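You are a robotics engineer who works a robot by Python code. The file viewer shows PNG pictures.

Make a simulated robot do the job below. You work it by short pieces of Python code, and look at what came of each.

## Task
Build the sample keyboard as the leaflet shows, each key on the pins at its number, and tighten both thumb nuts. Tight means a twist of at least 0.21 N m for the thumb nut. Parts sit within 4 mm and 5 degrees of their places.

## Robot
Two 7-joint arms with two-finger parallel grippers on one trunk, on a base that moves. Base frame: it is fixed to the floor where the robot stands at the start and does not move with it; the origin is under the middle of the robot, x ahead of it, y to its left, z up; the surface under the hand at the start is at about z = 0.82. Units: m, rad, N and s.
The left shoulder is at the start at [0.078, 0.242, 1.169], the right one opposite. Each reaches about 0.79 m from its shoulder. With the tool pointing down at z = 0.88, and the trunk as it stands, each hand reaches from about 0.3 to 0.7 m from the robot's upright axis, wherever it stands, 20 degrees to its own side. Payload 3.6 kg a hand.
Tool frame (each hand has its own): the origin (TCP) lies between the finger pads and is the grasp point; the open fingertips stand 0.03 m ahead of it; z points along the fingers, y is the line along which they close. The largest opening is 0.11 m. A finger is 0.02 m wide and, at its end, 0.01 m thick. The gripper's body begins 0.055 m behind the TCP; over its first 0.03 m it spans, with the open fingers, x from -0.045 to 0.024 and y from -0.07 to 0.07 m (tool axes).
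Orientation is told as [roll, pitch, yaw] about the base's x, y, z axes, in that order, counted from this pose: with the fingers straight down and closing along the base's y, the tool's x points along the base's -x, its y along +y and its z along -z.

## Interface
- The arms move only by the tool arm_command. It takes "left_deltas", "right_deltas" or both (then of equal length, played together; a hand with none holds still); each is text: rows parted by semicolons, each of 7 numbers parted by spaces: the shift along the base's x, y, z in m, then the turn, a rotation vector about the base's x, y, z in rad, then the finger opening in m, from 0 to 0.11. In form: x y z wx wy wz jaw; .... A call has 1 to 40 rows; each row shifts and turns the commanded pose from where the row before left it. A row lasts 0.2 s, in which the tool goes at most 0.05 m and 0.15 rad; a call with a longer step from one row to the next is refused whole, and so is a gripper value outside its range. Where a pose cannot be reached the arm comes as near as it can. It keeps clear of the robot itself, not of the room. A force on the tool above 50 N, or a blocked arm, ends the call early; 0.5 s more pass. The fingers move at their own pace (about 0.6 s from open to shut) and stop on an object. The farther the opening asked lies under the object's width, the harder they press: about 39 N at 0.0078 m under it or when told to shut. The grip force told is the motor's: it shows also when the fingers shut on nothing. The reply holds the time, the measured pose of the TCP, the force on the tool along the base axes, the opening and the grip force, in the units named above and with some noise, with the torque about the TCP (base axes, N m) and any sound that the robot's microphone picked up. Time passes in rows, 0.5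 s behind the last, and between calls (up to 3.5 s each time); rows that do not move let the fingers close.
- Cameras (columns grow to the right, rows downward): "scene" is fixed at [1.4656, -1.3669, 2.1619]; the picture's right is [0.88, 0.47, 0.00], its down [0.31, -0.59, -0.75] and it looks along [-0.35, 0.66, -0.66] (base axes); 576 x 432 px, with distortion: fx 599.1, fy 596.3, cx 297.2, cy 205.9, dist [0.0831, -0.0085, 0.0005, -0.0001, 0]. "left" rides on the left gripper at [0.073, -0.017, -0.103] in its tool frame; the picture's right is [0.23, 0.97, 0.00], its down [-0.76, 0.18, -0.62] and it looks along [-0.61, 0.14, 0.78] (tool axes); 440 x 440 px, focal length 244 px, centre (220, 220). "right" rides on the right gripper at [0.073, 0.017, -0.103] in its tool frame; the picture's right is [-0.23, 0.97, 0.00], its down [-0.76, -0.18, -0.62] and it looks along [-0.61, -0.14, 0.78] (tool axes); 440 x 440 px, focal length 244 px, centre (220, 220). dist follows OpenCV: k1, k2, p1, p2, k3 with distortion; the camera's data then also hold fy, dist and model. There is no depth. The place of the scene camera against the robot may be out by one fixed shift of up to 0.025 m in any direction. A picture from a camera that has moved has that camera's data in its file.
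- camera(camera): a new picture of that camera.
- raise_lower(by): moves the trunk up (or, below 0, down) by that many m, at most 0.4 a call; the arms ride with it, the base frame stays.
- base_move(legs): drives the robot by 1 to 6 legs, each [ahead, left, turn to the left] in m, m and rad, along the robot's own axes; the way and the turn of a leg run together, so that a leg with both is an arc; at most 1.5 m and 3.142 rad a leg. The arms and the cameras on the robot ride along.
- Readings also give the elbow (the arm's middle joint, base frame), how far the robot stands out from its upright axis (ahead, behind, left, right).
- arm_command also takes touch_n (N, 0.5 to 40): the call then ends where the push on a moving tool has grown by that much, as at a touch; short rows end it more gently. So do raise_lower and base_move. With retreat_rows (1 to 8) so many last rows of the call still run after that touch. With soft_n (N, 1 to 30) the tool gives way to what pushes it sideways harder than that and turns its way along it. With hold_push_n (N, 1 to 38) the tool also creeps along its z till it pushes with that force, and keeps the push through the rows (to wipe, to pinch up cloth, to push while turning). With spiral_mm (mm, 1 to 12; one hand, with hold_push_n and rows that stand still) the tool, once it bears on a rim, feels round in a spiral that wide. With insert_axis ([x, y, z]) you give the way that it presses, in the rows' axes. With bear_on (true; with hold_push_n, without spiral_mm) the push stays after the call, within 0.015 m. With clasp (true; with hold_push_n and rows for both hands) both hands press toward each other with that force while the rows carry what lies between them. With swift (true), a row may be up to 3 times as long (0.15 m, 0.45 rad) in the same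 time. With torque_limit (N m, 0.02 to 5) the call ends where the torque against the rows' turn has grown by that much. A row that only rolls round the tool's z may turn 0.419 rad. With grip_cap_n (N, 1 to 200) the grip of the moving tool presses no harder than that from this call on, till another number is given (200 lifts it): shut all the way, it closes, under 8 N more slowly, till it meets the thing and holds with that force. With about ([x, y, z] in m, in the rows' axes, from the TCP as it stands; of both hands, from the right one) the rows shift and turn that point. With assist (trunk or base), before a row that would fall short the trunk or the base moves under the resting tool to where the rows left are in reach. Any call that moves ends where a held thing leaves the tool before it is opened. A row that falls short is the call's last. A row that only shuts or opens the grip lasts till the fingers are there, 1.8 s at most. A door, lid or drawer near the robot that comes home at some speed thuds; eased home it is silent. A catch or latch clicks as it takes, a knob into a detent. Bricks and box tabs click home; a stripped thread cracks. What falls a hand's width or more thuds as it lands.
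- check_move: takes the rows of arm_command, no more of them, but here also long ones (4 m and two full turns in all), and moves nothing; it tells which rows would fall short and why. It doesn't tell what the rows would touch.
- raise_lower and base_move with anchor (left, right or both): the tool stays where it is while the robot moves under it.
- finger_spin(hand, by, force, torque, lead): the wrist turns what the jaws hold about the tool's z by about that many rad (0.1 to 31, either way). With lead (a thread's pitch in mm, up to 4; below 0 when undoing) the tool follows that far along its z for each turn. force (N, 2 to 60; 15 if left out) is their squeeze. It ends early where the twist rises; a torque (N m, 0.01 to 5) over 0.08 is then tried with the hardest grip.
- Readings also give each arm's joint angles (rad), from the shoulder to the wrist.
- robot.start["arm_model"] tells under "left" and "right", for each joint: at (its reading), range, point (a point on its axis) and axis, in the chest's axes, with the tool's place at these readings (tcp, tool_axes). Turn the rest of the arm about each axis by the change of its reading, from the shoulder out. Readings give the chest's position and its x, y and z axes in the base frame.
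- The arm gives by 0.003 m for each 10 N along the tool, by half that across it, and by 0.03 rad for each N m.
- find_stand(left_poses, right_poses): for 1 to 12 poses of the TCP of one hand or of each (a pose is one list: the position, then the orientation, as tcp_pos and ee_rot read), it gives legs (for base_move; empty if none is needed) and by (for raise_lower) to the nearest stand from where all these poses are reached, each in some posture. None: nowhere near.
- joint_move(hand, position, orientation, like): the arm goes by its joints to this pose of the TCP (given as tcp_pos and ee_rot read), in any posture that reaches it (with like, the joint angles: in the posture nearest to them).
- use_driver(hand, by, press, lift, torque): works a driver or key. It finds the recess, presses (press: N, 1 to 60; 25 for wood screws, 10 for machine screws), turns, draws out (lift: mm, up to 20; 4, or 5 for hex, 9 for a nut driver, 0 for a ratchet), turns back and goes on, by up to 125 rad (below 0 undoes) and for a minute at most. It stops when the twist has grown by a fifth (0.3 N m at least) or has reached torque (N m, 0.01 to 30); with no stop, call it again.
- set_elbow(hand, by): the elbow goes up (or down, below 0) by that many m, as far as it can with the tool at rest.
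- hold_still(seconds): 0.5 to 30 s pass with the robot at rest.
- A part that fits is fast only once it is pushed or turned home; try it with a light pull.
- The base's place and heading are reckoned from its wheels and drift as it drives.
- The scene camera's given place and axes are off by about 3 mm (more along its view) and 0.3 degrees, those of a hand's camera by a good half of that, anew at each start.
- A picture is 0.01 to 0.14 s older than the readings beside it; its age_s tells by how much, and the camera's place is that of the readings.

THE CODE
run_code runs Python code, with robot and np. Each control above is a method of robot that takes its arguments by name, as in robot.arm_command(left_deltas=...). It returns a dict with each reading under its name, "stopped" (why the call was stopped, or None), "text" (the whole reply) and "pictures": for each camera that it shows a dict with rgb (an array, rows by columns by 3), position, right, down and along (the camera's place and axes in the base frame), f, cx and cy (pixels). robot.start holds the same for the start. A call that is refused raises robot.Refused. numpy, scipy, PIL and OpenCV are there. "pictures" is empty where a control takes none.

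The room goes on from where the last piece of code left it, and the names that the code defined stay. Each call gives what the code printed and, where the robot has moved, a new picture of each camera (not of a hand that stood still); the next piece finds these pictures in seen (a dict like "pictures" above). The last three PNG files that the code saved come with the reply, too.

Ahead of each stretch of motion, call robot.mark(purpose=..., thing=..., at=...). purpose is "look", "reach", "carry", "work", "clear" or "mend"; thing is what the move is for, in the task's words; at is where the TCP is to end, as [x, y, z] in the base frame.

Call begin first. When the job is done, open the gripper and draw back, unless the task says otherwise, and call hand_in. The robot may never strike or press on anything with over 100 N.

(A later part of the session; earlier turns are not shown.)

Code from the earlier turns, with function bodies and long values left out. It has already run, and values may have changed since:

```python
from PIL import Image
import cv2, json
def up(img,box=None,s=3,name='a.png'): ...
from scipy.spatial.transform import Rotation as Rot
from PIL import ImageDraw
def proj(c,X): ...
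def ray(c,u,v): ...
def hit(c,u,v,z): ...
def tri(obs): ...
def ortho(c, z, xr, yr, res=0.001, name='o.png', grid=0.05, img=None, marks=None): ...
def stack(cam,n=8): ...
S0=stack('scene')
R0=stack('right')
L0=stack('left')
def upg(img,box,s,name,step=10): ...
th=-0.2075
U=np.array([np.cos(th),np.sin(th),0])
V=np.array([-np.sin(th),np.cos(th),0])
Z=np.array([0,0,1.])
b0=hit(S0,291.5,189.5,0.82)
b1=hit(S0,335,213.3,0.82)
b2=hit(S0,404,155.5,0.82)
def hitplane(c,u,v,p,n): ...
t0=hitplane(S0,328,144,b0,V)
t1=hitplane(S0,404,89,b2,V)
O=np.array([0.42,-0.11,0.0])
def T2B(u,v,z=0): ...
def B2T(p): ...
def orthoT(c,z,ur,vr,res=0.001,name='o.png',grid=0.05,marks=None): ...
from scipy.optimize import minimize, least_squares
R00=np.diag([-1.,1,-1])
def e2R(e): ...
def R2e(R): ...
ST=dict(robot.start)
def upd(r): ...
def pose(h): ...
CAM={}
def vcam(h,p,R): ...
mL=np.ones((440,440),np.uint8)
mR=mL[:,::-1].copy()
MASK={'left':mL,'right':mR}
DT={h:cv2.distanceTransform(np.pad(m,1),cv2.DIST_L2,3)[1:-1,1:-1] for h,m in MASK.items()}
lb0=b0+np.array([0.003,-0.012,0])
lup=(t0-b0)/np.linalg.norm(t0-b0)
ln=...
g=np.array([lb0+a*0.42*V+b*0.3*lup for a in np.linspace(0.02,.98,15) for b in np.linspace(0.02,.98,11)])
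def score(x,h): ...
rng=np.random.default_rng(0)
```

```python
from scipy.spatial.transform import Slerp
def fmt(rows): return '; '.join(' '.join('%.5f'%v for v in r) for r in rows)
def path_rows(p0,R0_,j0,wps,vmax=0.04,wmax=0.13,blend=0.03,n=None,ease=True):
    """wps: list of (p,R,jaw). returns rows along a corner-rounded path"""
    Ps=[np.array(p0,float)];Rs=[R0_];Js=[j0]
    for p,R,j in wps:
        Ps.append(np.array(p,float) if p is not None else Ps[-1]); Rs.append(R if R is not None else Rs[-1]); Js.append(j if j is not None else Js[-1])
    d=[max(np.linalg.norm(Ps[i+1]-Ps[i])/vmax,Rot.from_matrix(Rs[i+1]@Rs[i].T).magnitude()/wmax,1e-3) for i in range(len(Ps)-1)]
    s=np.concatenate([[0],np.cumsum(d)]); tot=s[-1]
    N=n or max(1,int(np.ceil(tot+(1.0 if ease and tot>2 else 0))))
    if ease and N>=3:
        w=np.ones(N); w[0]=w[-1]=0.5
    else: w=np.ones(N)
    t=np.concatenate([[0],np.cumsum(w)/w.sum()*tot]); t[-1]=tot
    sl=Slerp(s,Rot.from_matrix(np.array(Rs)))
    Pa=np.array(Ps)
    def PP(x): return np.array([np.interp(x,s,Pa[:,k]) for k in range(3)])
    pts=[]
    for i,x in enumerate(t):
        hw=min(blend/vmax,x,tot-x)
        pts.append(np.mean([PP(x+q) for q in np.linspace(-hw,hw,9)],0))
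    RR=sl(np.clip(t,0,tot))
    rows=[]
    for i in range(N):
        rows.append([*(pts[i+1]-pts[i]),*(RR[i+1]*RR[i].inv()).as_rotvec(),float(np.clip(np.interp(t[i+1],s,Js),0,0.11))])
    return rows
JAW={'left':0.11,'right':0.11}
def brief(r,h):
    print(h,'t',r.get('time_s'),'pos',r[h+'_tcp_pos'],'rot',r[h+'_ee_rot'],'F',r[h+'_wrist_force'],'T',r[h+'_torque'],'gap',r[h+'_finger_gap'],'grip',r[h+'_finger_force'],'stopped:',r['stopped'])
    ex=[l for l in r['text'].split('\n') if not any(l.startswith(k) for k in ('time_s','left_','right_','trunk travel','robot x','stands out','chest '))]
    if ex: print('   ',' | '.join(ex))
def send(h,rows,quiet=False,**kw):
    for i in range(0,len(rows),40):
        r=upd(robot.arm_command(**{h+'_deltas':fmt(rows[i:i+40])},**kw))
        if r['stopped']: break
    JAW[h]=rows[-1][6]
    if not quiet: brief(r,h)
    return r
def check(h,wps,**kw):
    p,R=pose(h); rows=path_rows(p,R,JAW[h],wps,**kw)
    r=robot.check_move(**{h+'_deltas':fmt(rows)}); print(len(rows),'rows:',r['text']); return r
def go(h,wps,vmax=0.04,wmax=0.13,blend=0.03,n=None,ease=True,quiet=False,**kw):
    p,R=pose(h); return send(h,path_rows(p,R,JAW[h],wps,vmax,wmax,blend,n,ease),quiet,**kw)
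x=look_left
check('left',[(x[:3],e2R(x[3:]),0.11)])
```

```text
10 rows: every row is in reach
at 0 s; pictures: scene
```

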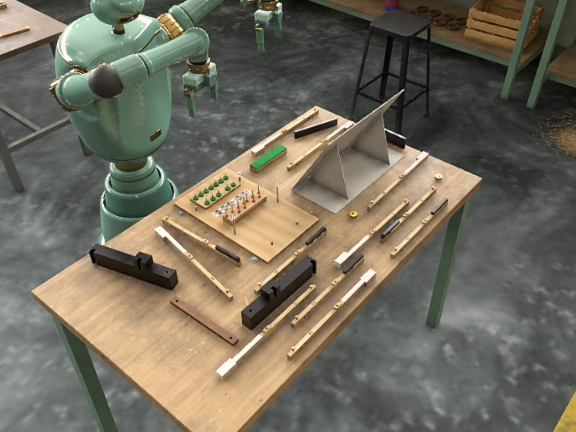

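```python
robot.mark(purpose='look',thing='leaflet',at=[float(v) for v in x[:3]])
go('left',[(x[:3],e2R(x[3:]),0.11)])
L1=stack('left',12)
def leaf(c,res=0.0003,name='leaf.png',a=(-0.02,0.44),b=(-0.02,0.32)):
    A,B=np.meshgrid(np.arange(a[1],a[0],-res),np.arange(b[1],b[0],-res))
    uv=proj(c,lb0+A.ravel()[:,None]*V+B.ravel()[:,None]*lup).astype(np.float32)
    o=cv2.remap(c['rgb'],uv[:,0].reshape(A.shape),uv[:,1].reshape(A.shape),cv2.INTER_LANCZOS4)
    Image.fromarray(o).save(name); return o
leaf(L1);
```

```text
left t 3.1 pos [0.6945, 0.156, 1.1638] rot [0.075, -0.379, -0.438] F [0.6, -0.1, 0.0] T [0.02, 0.0, 0.01] gap 0.1102 grip 0.1 stopped: None
    left joints allow a turn about the tool's z of: [3.665, -2.618]
at 3 s; pictures: scene, left, leaf.png
```

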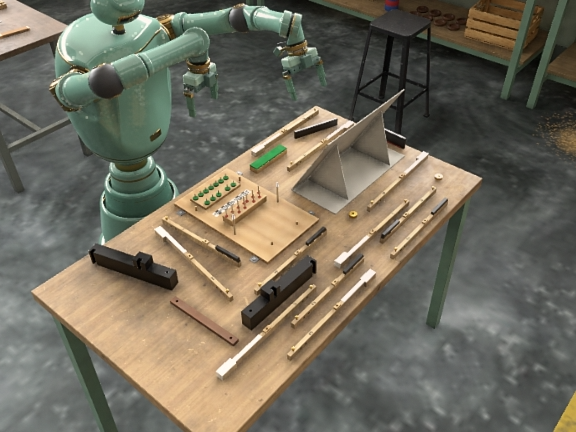

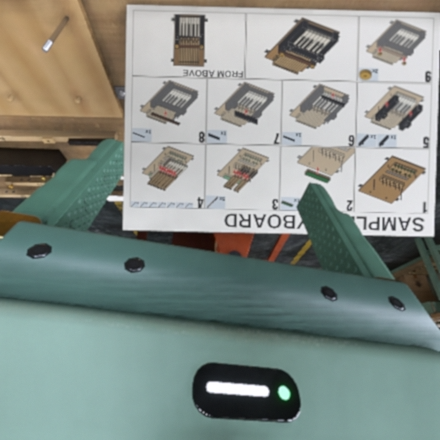

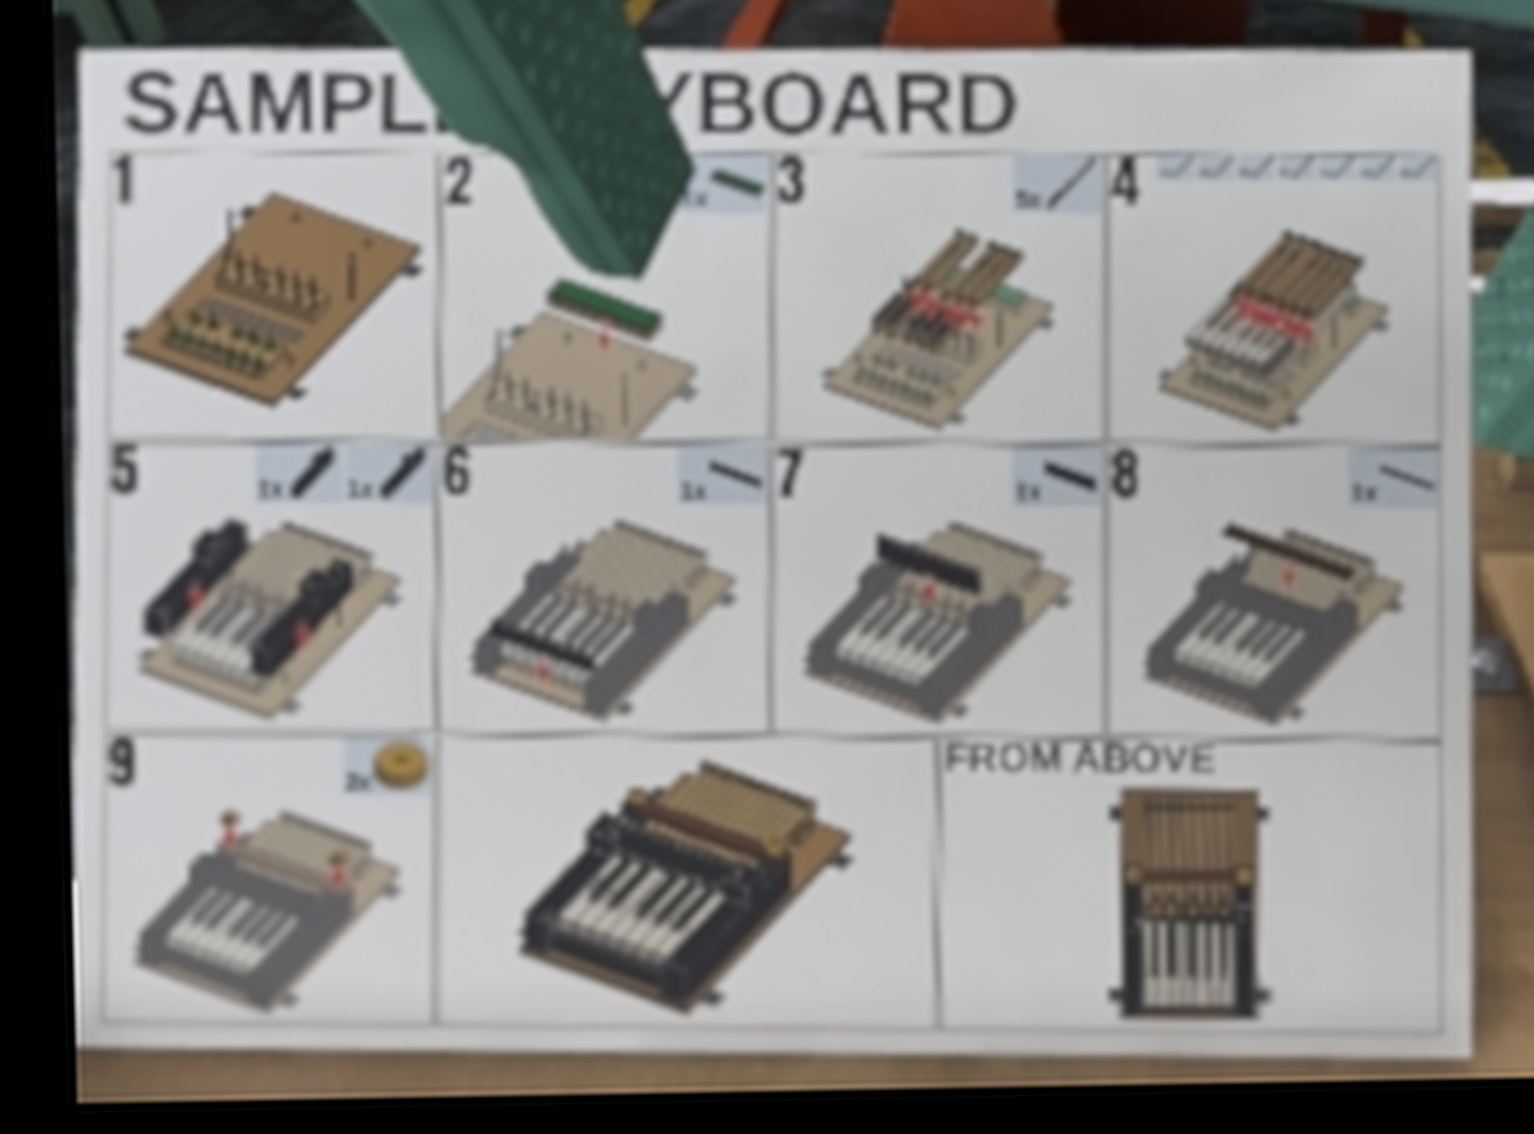

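```python
def stackf(cam,n=16):
    ps=[robot.camera(camera=cam)['pictures'][cam] for i in range(n)]
    c=dict(ps[-1]); c['flt']=np.mean([p['rgb'].astype(float) for p in ps],0); c['rgb']=c['flt'].round().astype(np.uint8)
    c['sd']=np.std([p['position'] for p in ps],0)
    for k in ['position','right','down','along']: c[k]=np.mean([p[k] for p in ps],0)
    return c
from scipy.ndimage import gaussian_filter
def deconv(img,sig,it=25):
    img=img.astype(float)+2; e=img.copy()
    G=lambda a:gaussian_filter(a,(sig,sig,0))
    for i in range(it): e*=G(img/G(e))
    return np.clip(e-2,0,255).astype(np.uint8)
L1=stackf('left',24); print(L1['sd'],L1['age_s'])
c=dict(L1); c['rgb']=deconv(L1['flt'],0.9,30); leaf(c,0.00028,'leaf.png',(0,0.42),(0,0.27))
im=Image.fromarray(S0['rgb']).crop((20,0,260,300)).resize((960,1200),Image.BICUBIC); d=ImageDraw.Draw(im)
for z,r,x0 in [(0.3,0.2,0),(0.5,0.15,0),(0.7,0.1,0),(0.82,0.1,0),(0.95,0.18,0.02)]:
    a=np.linspace(0,2*np.pi,60); uv=proj(S0,np.stack([x0+r*np.cos(a),r*np.sin(a),z+0*a],1))
    d.line([tuple(q) for q in (uv-[20,0]+.5)*4],fill=(255,0,0))
im.save('body.png')
```

```text
[2.22044605e-16 8.32667268e-17 4.44089210e-16] 0.084
at 3 s; pictures: leaf.png, body.png
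```

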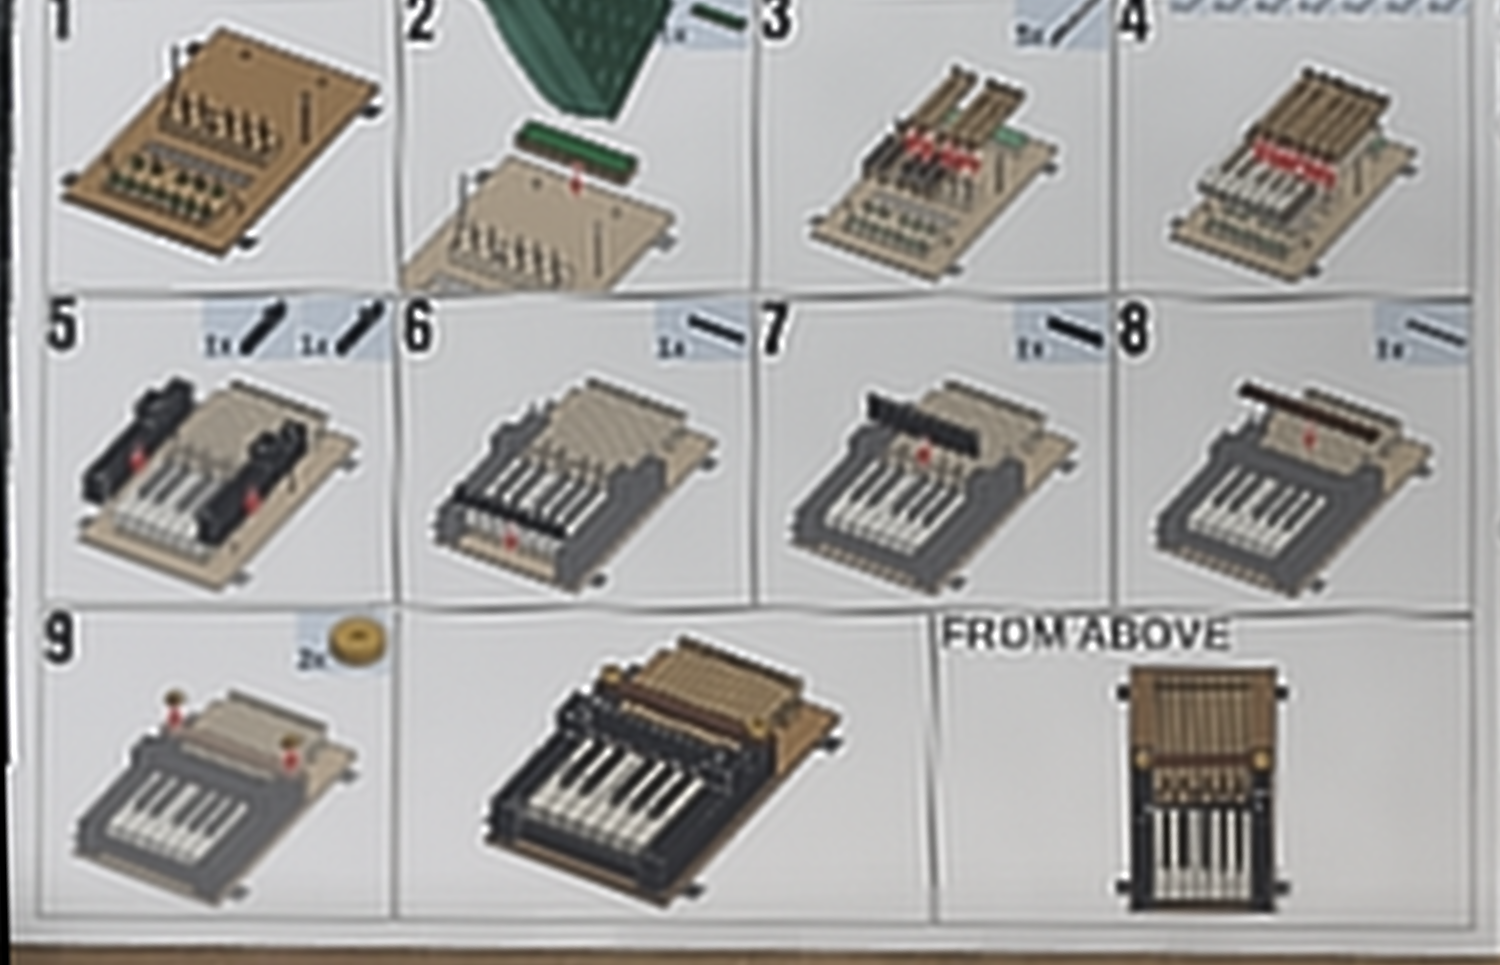

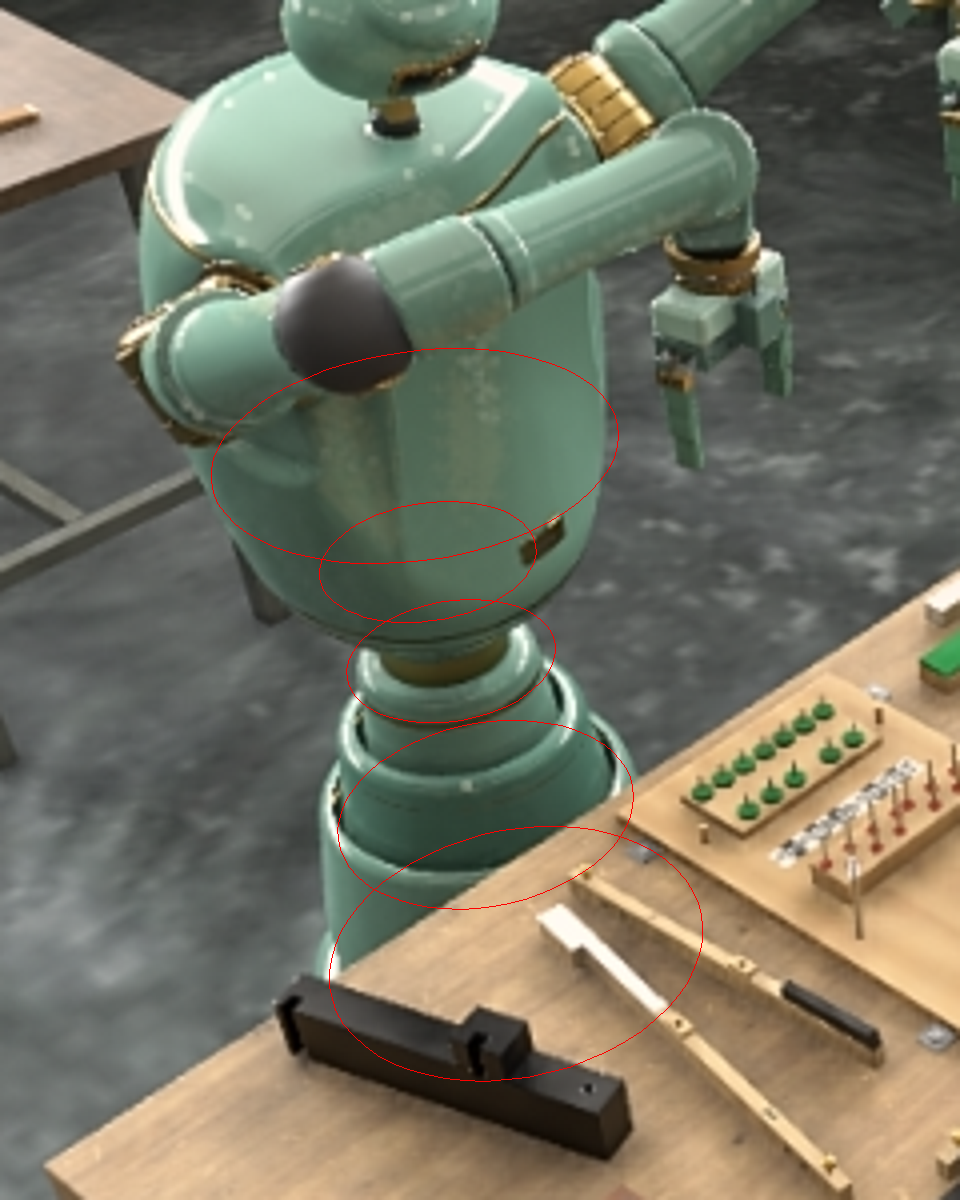

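```python
orthoT(S0,0.0,(-1.2,2.0),(-1.6,2.4),0.003,'floor.png',0.25)
for uv in [(352,121),(381,97),(426,115)]: print(B2T(hit(S0,*uv,0)).round(2))
print('robot',B2T([0,0,0]))
upg(R0['rgb'],(95,75,290,270),7,'a.png')
upg(L1['rgb'],(0,0,140,200),7,'b.png')
```

```text
[-0.54  1.72  0.  ]
[-0.56  2.08  0.  ]
[-0.21  2.08  0.  ]
robot [-0.43365214  0.02111444  0.        ]
at 3 s; pictures: floor.png, a.png, b.png
```

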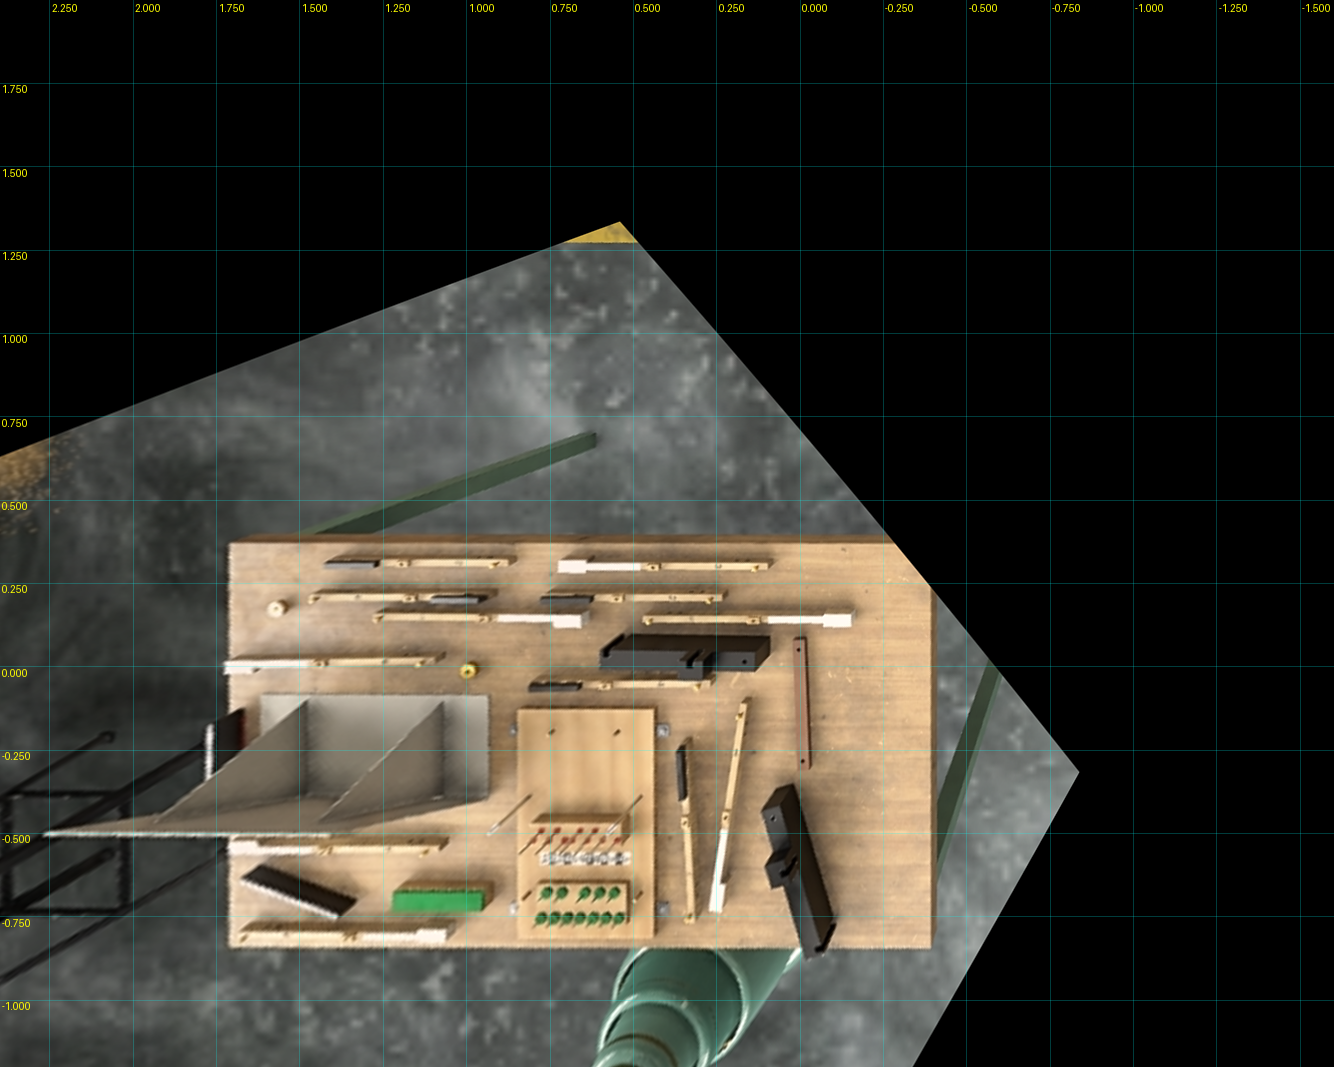

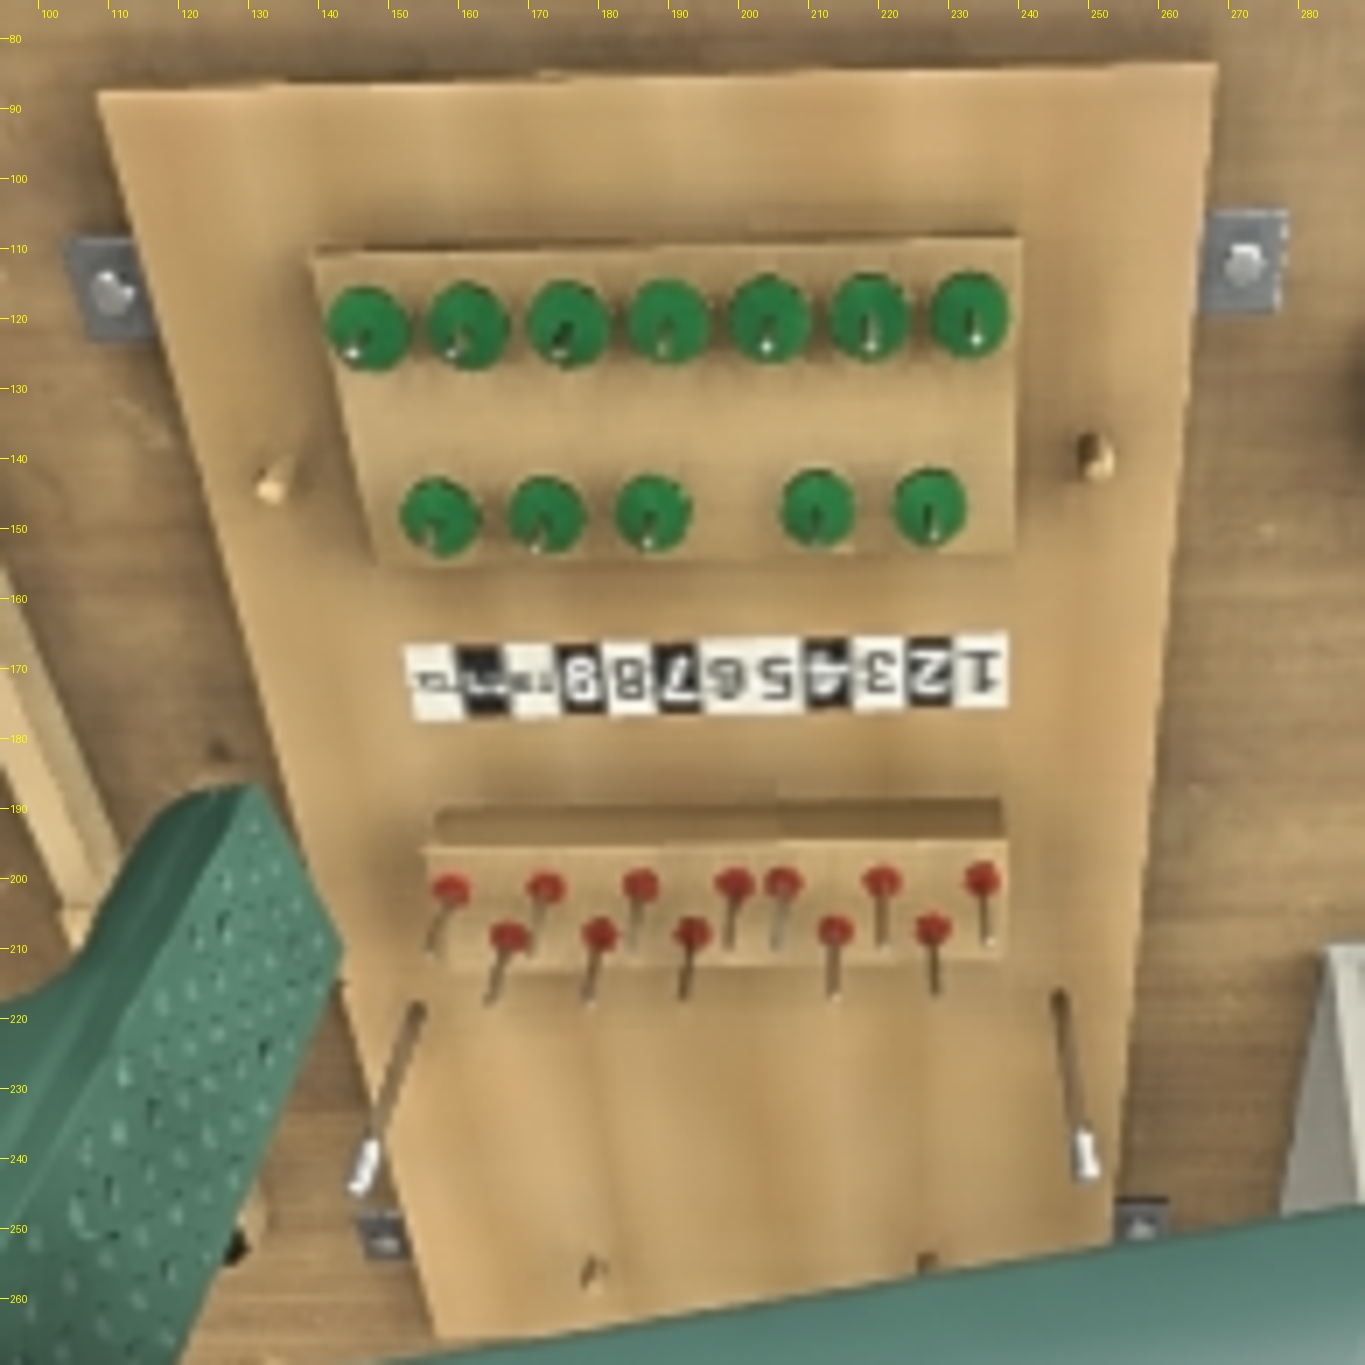

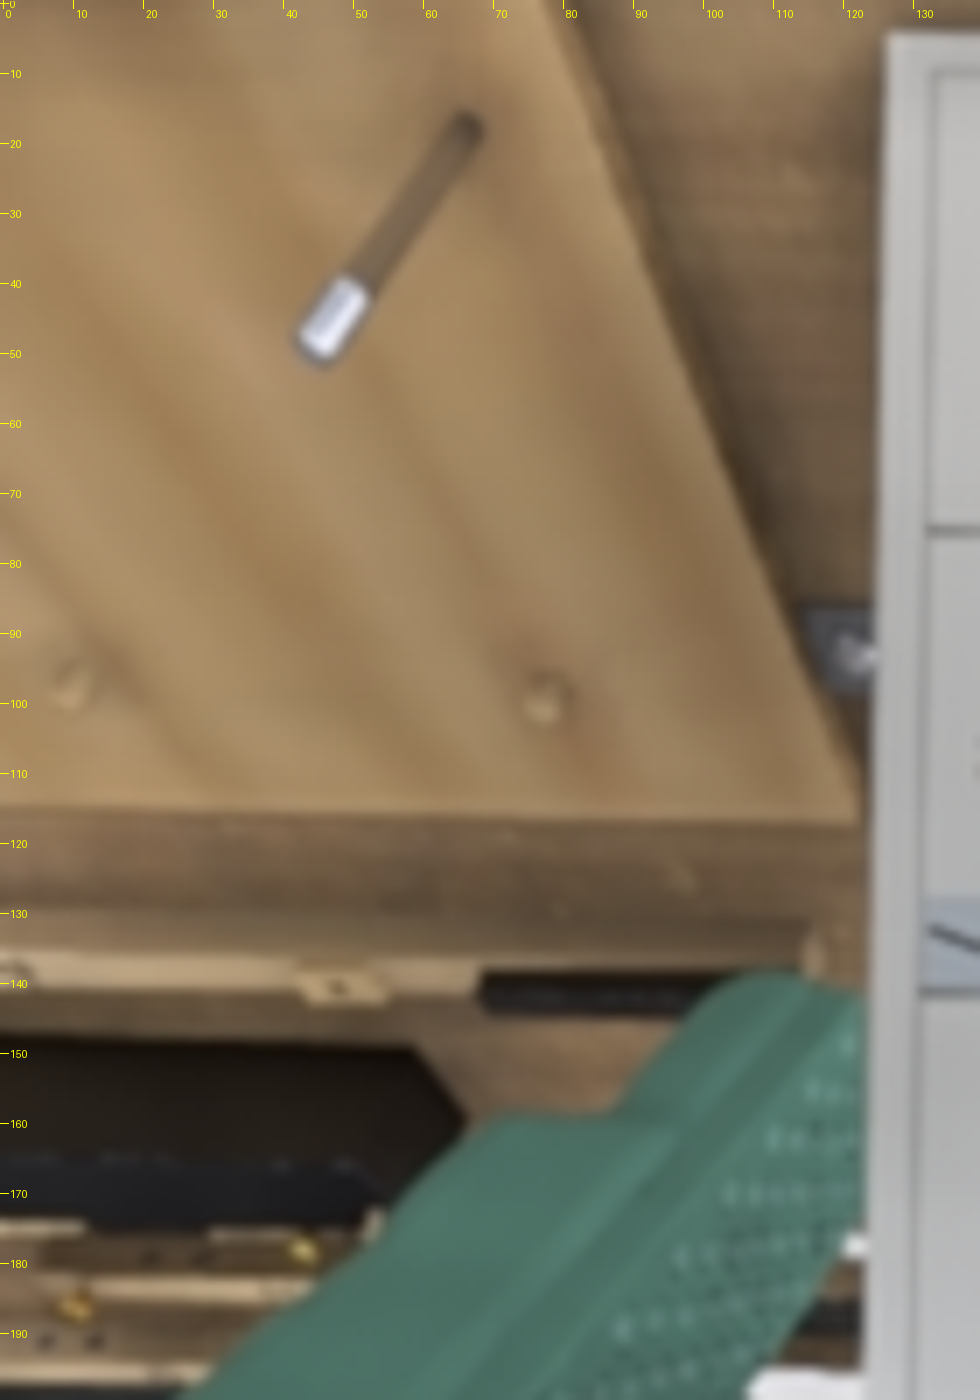

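```python
p,R=pose('left'); print('L1 in tool',(R.T@(L1['position']-p)).round(4),(R.T@L1['along']).round(4))
def blobs(img,col,minA=6):
    f=img.astype(float); r,g,b=f[...,0],f[...,1],f[...,2]
    if col=='green': s=(g-np.maximum(r,b*1.0))/(g+10); m=(s>0.22)&((g-b)/(g+10)>0.33)
    else: s=(r-g)/(r+10); m=s>0.45
    n,lab,st,ce=cv2.connectedComponentsWithStats(m.astype(np.uint8))
    out=[]
    for i in range(1,n):
        if st[i,4]>=minA and st[i,4]<3000:
            pts=np.argwhere(lab==i)[:,::-1].astype(np.float32); hull=cv2.convexHull(pts); M=cv2.moments(hull)
            if M['m00']>0: out.append((M['m10']/M['m00'],M['m01']/M['m00'],st[i,4]))
    return np.array(out)
gR=blobs(R0['rgb'],'green'); rR=blobs(R0['rgb'],'red'); gS=blobs(S0['rgb'],'green'); rS=blobs(S0['rgb'],'red',3)
for b_,c,z in((gR,R0,.845),(rR,R0,.855),(gS,S0,.845),(rS,S0,.855)):
    print(np.array(sorted([[*B2T(hit(c,u,v,z))[:2]*1000,u,v,a] for u,v,a in b_ if abs(B2T(hit(c,u,v,z))[1])<0.1],key=lambda q:-q[1])).round(1))
```

```text
L1 in tool [ 0.0729 -0.0161 -0.104 ] [-0.6074  0.1382  0.7822]
[[  53.4   72.6  233.1  119.6   90. ]
 [1247.4   64.4  228.5  384.6  147. ]
 [  98.7   63.2  227.4  146.7   73. ]
 [  52.9   49.4  218.8  119.7   87. ]
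 [  98.6   35.4  211.5  147.    76. ]
 [  53.1   26.1  204.6  120.1   97. ]
 [  52.7    2.4  190.   120.3   97. ]
 [  98.5   -6.1  187.8  147.5   73. ]
 [  53.1  -20.8  175.9  120.8   93. ]
 [  98.8  -32.8  172.6  148.    73. ]
 [  52.9  -44.6  161.4  121.    90. ]
 [  98.9  -59.3  157.6  148.3   74. ]
 [  52.9  -67.3  147.6  121.4   95. ]]
[[204.   77.7 235.  200.    9. ]
 [220.9  63.5 227.9 207.1   8. ]
 [203.6  48.9 220.5 200.1   9. ]
 [203.7  21.9 206.9 200.4   6. ]
 [204.5   7.4 199.7 200.9  10. ]
 [221.3  -6.5 193.4 207.9   7. ]
 [203.6 -19.5 186.1 200.8   7. ]
 [221.  -32.8 180.5 208.    8. ]
 [203.6 -46.2 172.7 201.    8. ]
 [220.7 -59.3 167.5 208.1  10. ]
 [203.6 -73.2 159.2 201.3   8. ]]
[[ 41.2  76.3 225.  177.5   6. ]
 [ 87.9  67.9 232.9 184.1   8. ]
 [ 42.6  52.5 220.4 180.9  11. ]
 [ 88.1  39.1 227.  188.2   7. ]
 [ 42.1  29.9 215.6 184.1  11. ]
 [ 42.2   5.6 210.5 187.5   8. ]
 [ 87.7  -1.5 218.4 194.1  11. ]
 [ 42.2 -18.3 205.4 190.9  11. ]
 [ 87.7 -29.1 212.5 198.1  10. ]
 [ 41.8 -40.  200.6 194.1  11. ]
 [ 87.3 -55.7 206.6 202.1  11. ]
 [ 43.2 -65.  195.4 197.9  11. ]]
[]
at 3 s; pictures: none, as the robot has not moved
```

```python
def adj(c,d):
    c=dict(c); Rm=Rot.from_rotvec(d[3:]).as_matrix(); c['position']=c['position']+d[:3]
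    for k in ('right','down','along'): c[k]=Rm@c[k]
    return c
par=dict(ox=.42,oy=-.11,th=-.2075,zb=.83,W=.125,L=.415,su=.245,sv=.1,sz=.92,du=.08,dv=.1,dz=.845,ru=.375,rv=.06,rz=.84,k1u=.045,k2u=.37,kv=.137,kz=.825,gwu=.045,gbu=.09,gz=.84,gp=.0235,rwu=.195,rbu=.212,rz_=.855)
def bpts(q):
    d={'cFR':(0,-q['W'],q['zb']),'cFL':(0,q['W'],q['zb']),'cRR':(q['L'],-q['W'],q['zb']),'cRL':(q['L'],q['W'],q['zb'])}
    for s,n in((-1,'R'),(1,'L')):
        d['sb'+n]=(q['su'],s*q['sv'],q['zb']); d['st'+n]=(q['su'],s*q['sv'],q['sz']); d['d'+n]=(q['du'],s*q['dv'],q['dz']); d['r'+n]=(q['ru'],s*q['rv'],q['rz'])
        d['kF'+n]=(q['k1u'],s*q['kv'],q['kz']); d['kR'+n]=(q['k2u'],s*q['kv'],q['kz'])
    for i in range(7): d['gw%d'%i]=(q['gwu'],(3-i)*q['gp'],q['gz'])
    return d
obs={'R0':dict(cFR=(108.4,87.6),cFL=(268.4,83.5),cRR=(156.9,265.5),kFR=(110.6,116.2),kFL=(272.1,112.1),kRR=(149.6,251.9),kRL=(257.5,249.9),sbR=(154.1,218.1),sbL=(245.8,216.4),stR=(145.9,244.5),stL=(250.1,242.4),dR=(133.2,144.4),dL=(251.5,140.6),rR=(179.1,257.4),
 gw0=(233.1,119.6),gw1=(218.8,119.7),gw2=(204.6,120.1),gw3=(190,120.3),gw4=(175.9,120.8),gw5=(161.4,121),gw6=(147.6,121.4)),
 'S0':dict(cFR=(173.8,203.2),cFL=(226.2,167.3),cRR=(267.5,261.5),cRL=(318.3,218.3),kFR=(180.7,212.2),kFL=(239,172.2),kRR=(253.5,258.3),kRL=(310.8,211.8),sbR=(234.3,234),sbL=(277.3,201.5),stR=(232.8,214),stL=(276.8,182),dR=(195.5,206.2),dL=(239.2,176.2),rR=(271.3,241),rL=(296.3,220.8),
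 gw0=(225.2,177),gw1=(220.4,180.5),gw2=(215.5,183.8),gw3=(210.5,187.2),gw4=(205.4,190.6),gw5=(200.4,193.9),gw6=(195,197.5)),
 'L1':dict(sbL=(66.1,17.8),stL=(45.2,48.5),rL=(77.1,100.6),rR=(9.5,98.8),cRL=(122.4,117.1),kRL=(121.9,93.1)),
 'L0':dict(kFL=(6.8,63.2))}
cams=dict(R0=R0,S0=S0,L1=L1,L0=L0); keys=list(par)
def res(x):
    q=dict(zip(keys,x)); d=bpts(q); r=[]; D=x[len(keys):].reshape(4,6)
    Rm=Rot.from_euler('z',q['th']).as_matrix()
    for i,(n,ob) in enumerate(obs.items()):
        c=adj(cams[n],D[i]); X=np.array([d[k] for k in ob])@Rm.T+[q['ox'],q['oy'],0]
        r+=list(((proj(c,X)-np.array(list(ob.values())))/0.4).ravel())
        r+=list(D[i]/(np.array([.015]*3+[.004]*3) if n=='S0' else np.array([.0012]*3+[.003]*3)))
    r+=list((x[:len(keys)]-list(par.values()))/0.05)
    return np.array(r)
s=least_squares(res,np.r_[list(par.values()),np.zeros(24)]); q=dict(zip(keys,s.x))
print({k:round(v,4) for k,v in q.items()}); DD=s.x[len(keys):].reshape(4,6); print(DD.round(4)); print(np.sqrt(np.mean(s.fun**2)))
print(dict(zip(keys,np.sqrt(np.diag(np.linalg.inv(s.jac.T@s.jac)))[:len(keys)].round(4))))
```

```text
{'ox': np.float64(0.4242), 'oy': np.float64(-0.108), 'th': np.float64(-0.208), 'zb': np.float64(0.8341), 'W': np.float64(0.1235), 'L': np.float64(0.4146), 'su': np.float64(0.2576), 'sv': np.float64(0.1011), 'sz': np.float64(0.9156), 'du': np.float64(0.0834), 'dv': np.float64(0.101), 'dz': np.float64(0.8507), 'ru': np.float64(0.3743), 'rv': np.float64(0.0595), 'rz': np.float64(0.8441), 'k1u': np.float64(0.0442), 'k2u': np.float64(0.3705), 'kv': np.float64(0.1359), 'kz': np.float64(0.8267), 'gwu': np.float64(0.0478), 'gbu': np.float64(0.09), 'gz': np.float64(0.8481), 'gp': np.float64(0.0232), 'rwu': np.float64(0.195), 'rbu': np.float64(0.212), 'rz_': np.float64(0.855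)}
[[-0.0006 -0.0007 -0.0003  0.0017 -0.0003 -0.0003]
 [-0.0077  0.0133 -0.0183 -0.0011  0.0013 -0.002 ]
 [ 0.0004  0.0001  0.0007  0.001  -0.0004  0.0013]
 [ 0.0003  0.0005 -0.0003  0.0022 -0.0005  0.0009]]
0.5460804900087257
{'ox': np.float64(0.0011), 'oy': np.float64(0.0015), 'th': np.float64(0.0022), 'zb': np.float64(0.0023), 'W': np.float64(0.0007), 'L': np.float64(0.0022), 'su': np.float64(0.0013), 'sv': np.float64(0.0006), 'sz': np.float64(0.0019), 'du': np.float64(0.0008), 'dv': np.float64(0.0007), 'dz': np.float64(0.0024), 'ru': np.float64(0.002), 'rv': np.float64(0.0005), 'rz': np.float64(0.0023), 'k1u': np.float64(0.0006), 'k2u': np.float64(0.0019), 'kv': np.float64(0.0007), 'kz': np.float64(0.0023), 'gwu': np.float64(0.0005), 'gbu': np.float64(0.05), 'gz': np.float64(0.0024), 'gp': np.float64(0.0002), 'rwu': np.float64(0.05), 'rbu': np.float64(0.05), 'rz_': np.float64(0.05)}
at 3 s; pictures: none, as the robot has not moved
```

```python
from scipy.ndimage import map_coordinates
def setT(ox,oy,t):
    global O,U,V,th
    th=t; O=np.array([ox,oy,0.]); U=np.array([np.cos(t),np.sin(t),0]); V=np.array([-np.sin(t),np.cos(t),0])
setT(q['ox'],q['oy'],q['th'])
def toT(c):
    """camera expressed in the frame's axes"""
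    c=dict(c); M=np.array([U,V,Z]); c['position']=M@(c['position']-O)
    for k in ('right','down','along'): c[k]=M@c[k]
    return c
SD=DD[1].copy()
S0T=toT(adj(S0,DD[1])); R0T=toT(adj(R0,DD[0])); L0T=toT(adj(L0,DD[3])); L1T=toT(adj(L1,DD[2]))
def gmask(h,gap):
    c=vcam(h,np.zeros(3),np.eye(3)); m=np.ones((440,440),np.uint8)
    for s in(-1,1):
        for (z0,z1,t0_,t1_,w) in((0.031,0.0,0.0105,0.014,0.0108),(0.003,-0.06,0.018,0.024,0.0118)):
            pts=[(x,s*(gap/2-0.001+t),z) for x in(-w,w) for z,tt in((z0,t0_),(z1,t1_)) for t in(0,tt+0.001)]
            cv2.fillConvexPoly(m,cv2.convexHull(proj(c,pts).astype(np.float32)).round().astype(np.int32),0)
    pl=np.array([(0,216),(440,280),(440,440),(0,440)])
    if h=='right': pl[:,0]=439-pl[:,0]
    cv2.fillPoly(m,[pl],0)
    return cv2.erode(m,np.ones((3,3),np.uint8))
def find_edges(c,segs,w=4,step=2.0,trim=0.08,sig=0.8):
    img=c.get('flt',c['rgb']).astype(float); out=[]
    for si,sg in enumerate(segs):
        a,b=proj(c,[sg[0],sg[1]]); Ln=np.linalg.norm(b-a)
        if a[0]<-5e3 or b[0]<-5e3 or Ln<0.5: continue
        n=np.array([-(b-a)[1],(b-a)[0]])/Ln; tg=(b-a)/Ln
        ts=np.linspace(trim,1-trim,int(np.clip(Ln/step,2,60))) if Ln>3 else np.array([0.5])
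        for t in ts:
            p=proj(c,np.array(sg[0])*(1-t)+np.array(sg[1])*t)[0]
            s=np.arange(-w-2,w+2.01,0.25); P_=p+s[:,None]*n
            if P_.min()<1 or P_[:,0].max()>img.shape[1]-2 or P_[:,1].max()>img.shape[0]-2: continue
            if 'mask' in c and not c['mask'][P_[:,1].round().astype(int),P_[:,0].round().astype(int)][4:-4].all(): continue
            prof=np.mean([[map_coordinates(img[...,k],[P_[:,1]+o*tg[1],P_[:,0]+o*tg[0]],order=1) for k in range(3)] for o in(-0.7,0,0.7)],0)
            gr=gaussian_filter(prof,(0,sig*4),order=(0,1))*4
            g_=np.linalg.norm(gr,axis=0) if len(sg)<3 else np.abs(np.array(sg[2])@gr)
            g2=g_*np.exp(-0.5*(s/(w*1.2))**2); i=8+np.argmax(g2[8:-8])
            while 8<i<len(s)-9 and max(g_[i-1],g_[i+1])>g_[i]: i+= 1 if g_[i+1]>g_[i-1] else -1
            if i<=8 or i>=len(s)-9 or g_[i]<2.0: continue
            den=g_[i-1]-2*g_[i]+g_[i+1]; off=s[i]+(0.25*0.5*(g_[i-1]-g_[i+1])/den if den<0 else 0)
            out.append((si,t,*(p+off*n),*n,g_[i]))
    return np.array(out).reshape(-1,7)
def edge_res(c,segs,E):
    if len(E)==0: return np.zeros(0)
    A=np.array([s[0] for s in segs],float); B=np.array([s[1] for s in segs],float); i=E[:,0].astype(int)
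    return np.sum((proj(c,A[i]*(1-E[:,1:2])+B[i]*E[:,1:2])-E[:,2:4])*E[:,4:6],1)
def fit(views,p0,free,ws=(5,3,2),prior=None,verbose=True):
    """views: list of (cam, segfun[,weight]); p0 dict; free: dict name->prior sd"""
    p=dict(p0); ks=list(free); x0=np.array([p0[k] for k in ks]); sd=np.array([free[k] for k in ks]); x=x0.copy()
    for w in ws:
        Es=[find_edges(v[0],v[1](p),w) for v in views]
        def rs(x):
            pp={**p,**dict(zip(ks,x))}
            return np.concatenate([edge_res(v[0],v[1](pp),E)*(v[2] if len(v)>2 else 1) for v,E in zip(views,Es)]+[(x-x0)/sd*0.5])
        s=least_squares(rs,x,loss='soft_l1',f_scale=0.3,x_scale=sd); x=s.x; p.update(dict(zip(ks,map(float,x))))
    if verbose: print({k:round(p[k],4) for k in ks},'n',[len(E) for E in Es],'med',np.median(np.abs(s.fun)).round(2))
    return p
def show(c,segs=(),pts=(),name='v.png',box=None,s=None,pad=25,dec=0):
    uv=[proj(c,[g[0],g[1]]) for g in segs]; pv=proj(c,pts) if len(pts) else np.zeros((0,2))
    H,W=c['rgb'].shape[:2]
    if box is None:
        al=np.vstack(uv+[pv]); al=al[al[:,0]>-5e3]; box=(int(max(0,al[:,0].min()-pad)),int(max(0,al[:,1].min()-pad)),int(min(W,al[:,0].max()+pad)),int(min(H if W>440 else 290,al[:,1].max()+pad)))
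    s=s or max(2,min(10,int(1300/max(box[2]-box[0],box[3]-box[1]))))
    upg(deconv(c.get('flt',c['rgb']),dec,15) if dec else c['rgb'],box,s,name,10 if s>=5 else 20); im=Image.open(name); d=ImageDraw.Draw(im,'RGBA')
    f=lambda q:tuple((np.array(q)-box[:2]+0.5)*s)
    for a,b in uv:
        if a[0]>-5e3 and b[0]>-5e3: d.line([f(a),f(b)],fill=(255,0,255,200))
    for q_ in pv:
        x,y=f(q_); d.line([(x-5,y),(x+5,y)],fill=(0,255,255)); d.line([(x,y-5),(x,y+5)],fill=(0,255,255))
    im.save(name)
def place(p,pts):
    c,s=np.cos(p['a']),np.sin(p['a']); pts=np.atleast_2d(np.array(pts,float))
    return pts@np.array([[c,s,0],[-s,c,0],[0,0,1]])+[p['u'],p['v'],0]
def rect(p,x0,x1,y0,y1,z):
    P_=place(p,[(x0,y0,z),(x1,y0,z),(x1,y1,z),(x0,y1,z)]); return [(P_[i],P_[(i+1)%4]) for i in range(4)]
GRN=(-0.7,0.7,0)
def rail_top(p): return [(a,b,GRN) for a,b in rect(p,-p['w']/2,p['w']/2,-p['l']/2,p['l']/2,p['z'])]
R0T['mask']=gmask('right',.11); L0T['mask']=gmask('left',.11)
rail=fit([(R0T,rail_top),(L0T,rail_top),(S0T,rail_top)],dict(u=.085,v=.258,a=0,w=.033,l=.163,z=.85),dict(u=.01,v=.01,a=.05,w=.01,l=.01,z=.01))
for n,c in(('a',R0T),('b',L0T),('c',S0T)): show(c,rail_top(rail)+rect(rail,-.018,.018,-.083,.083,.822),name=n+'.png')
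```

```text
{'u': 0.0771, 'v': 0.2583, 'a': 0.0008, 'w': 0.0357, 'l': 0.1629, 'z': 0.8447} n [95, 106, 44] med 0.08
at 3 s; pictures: a.png, b.png, c.png
```

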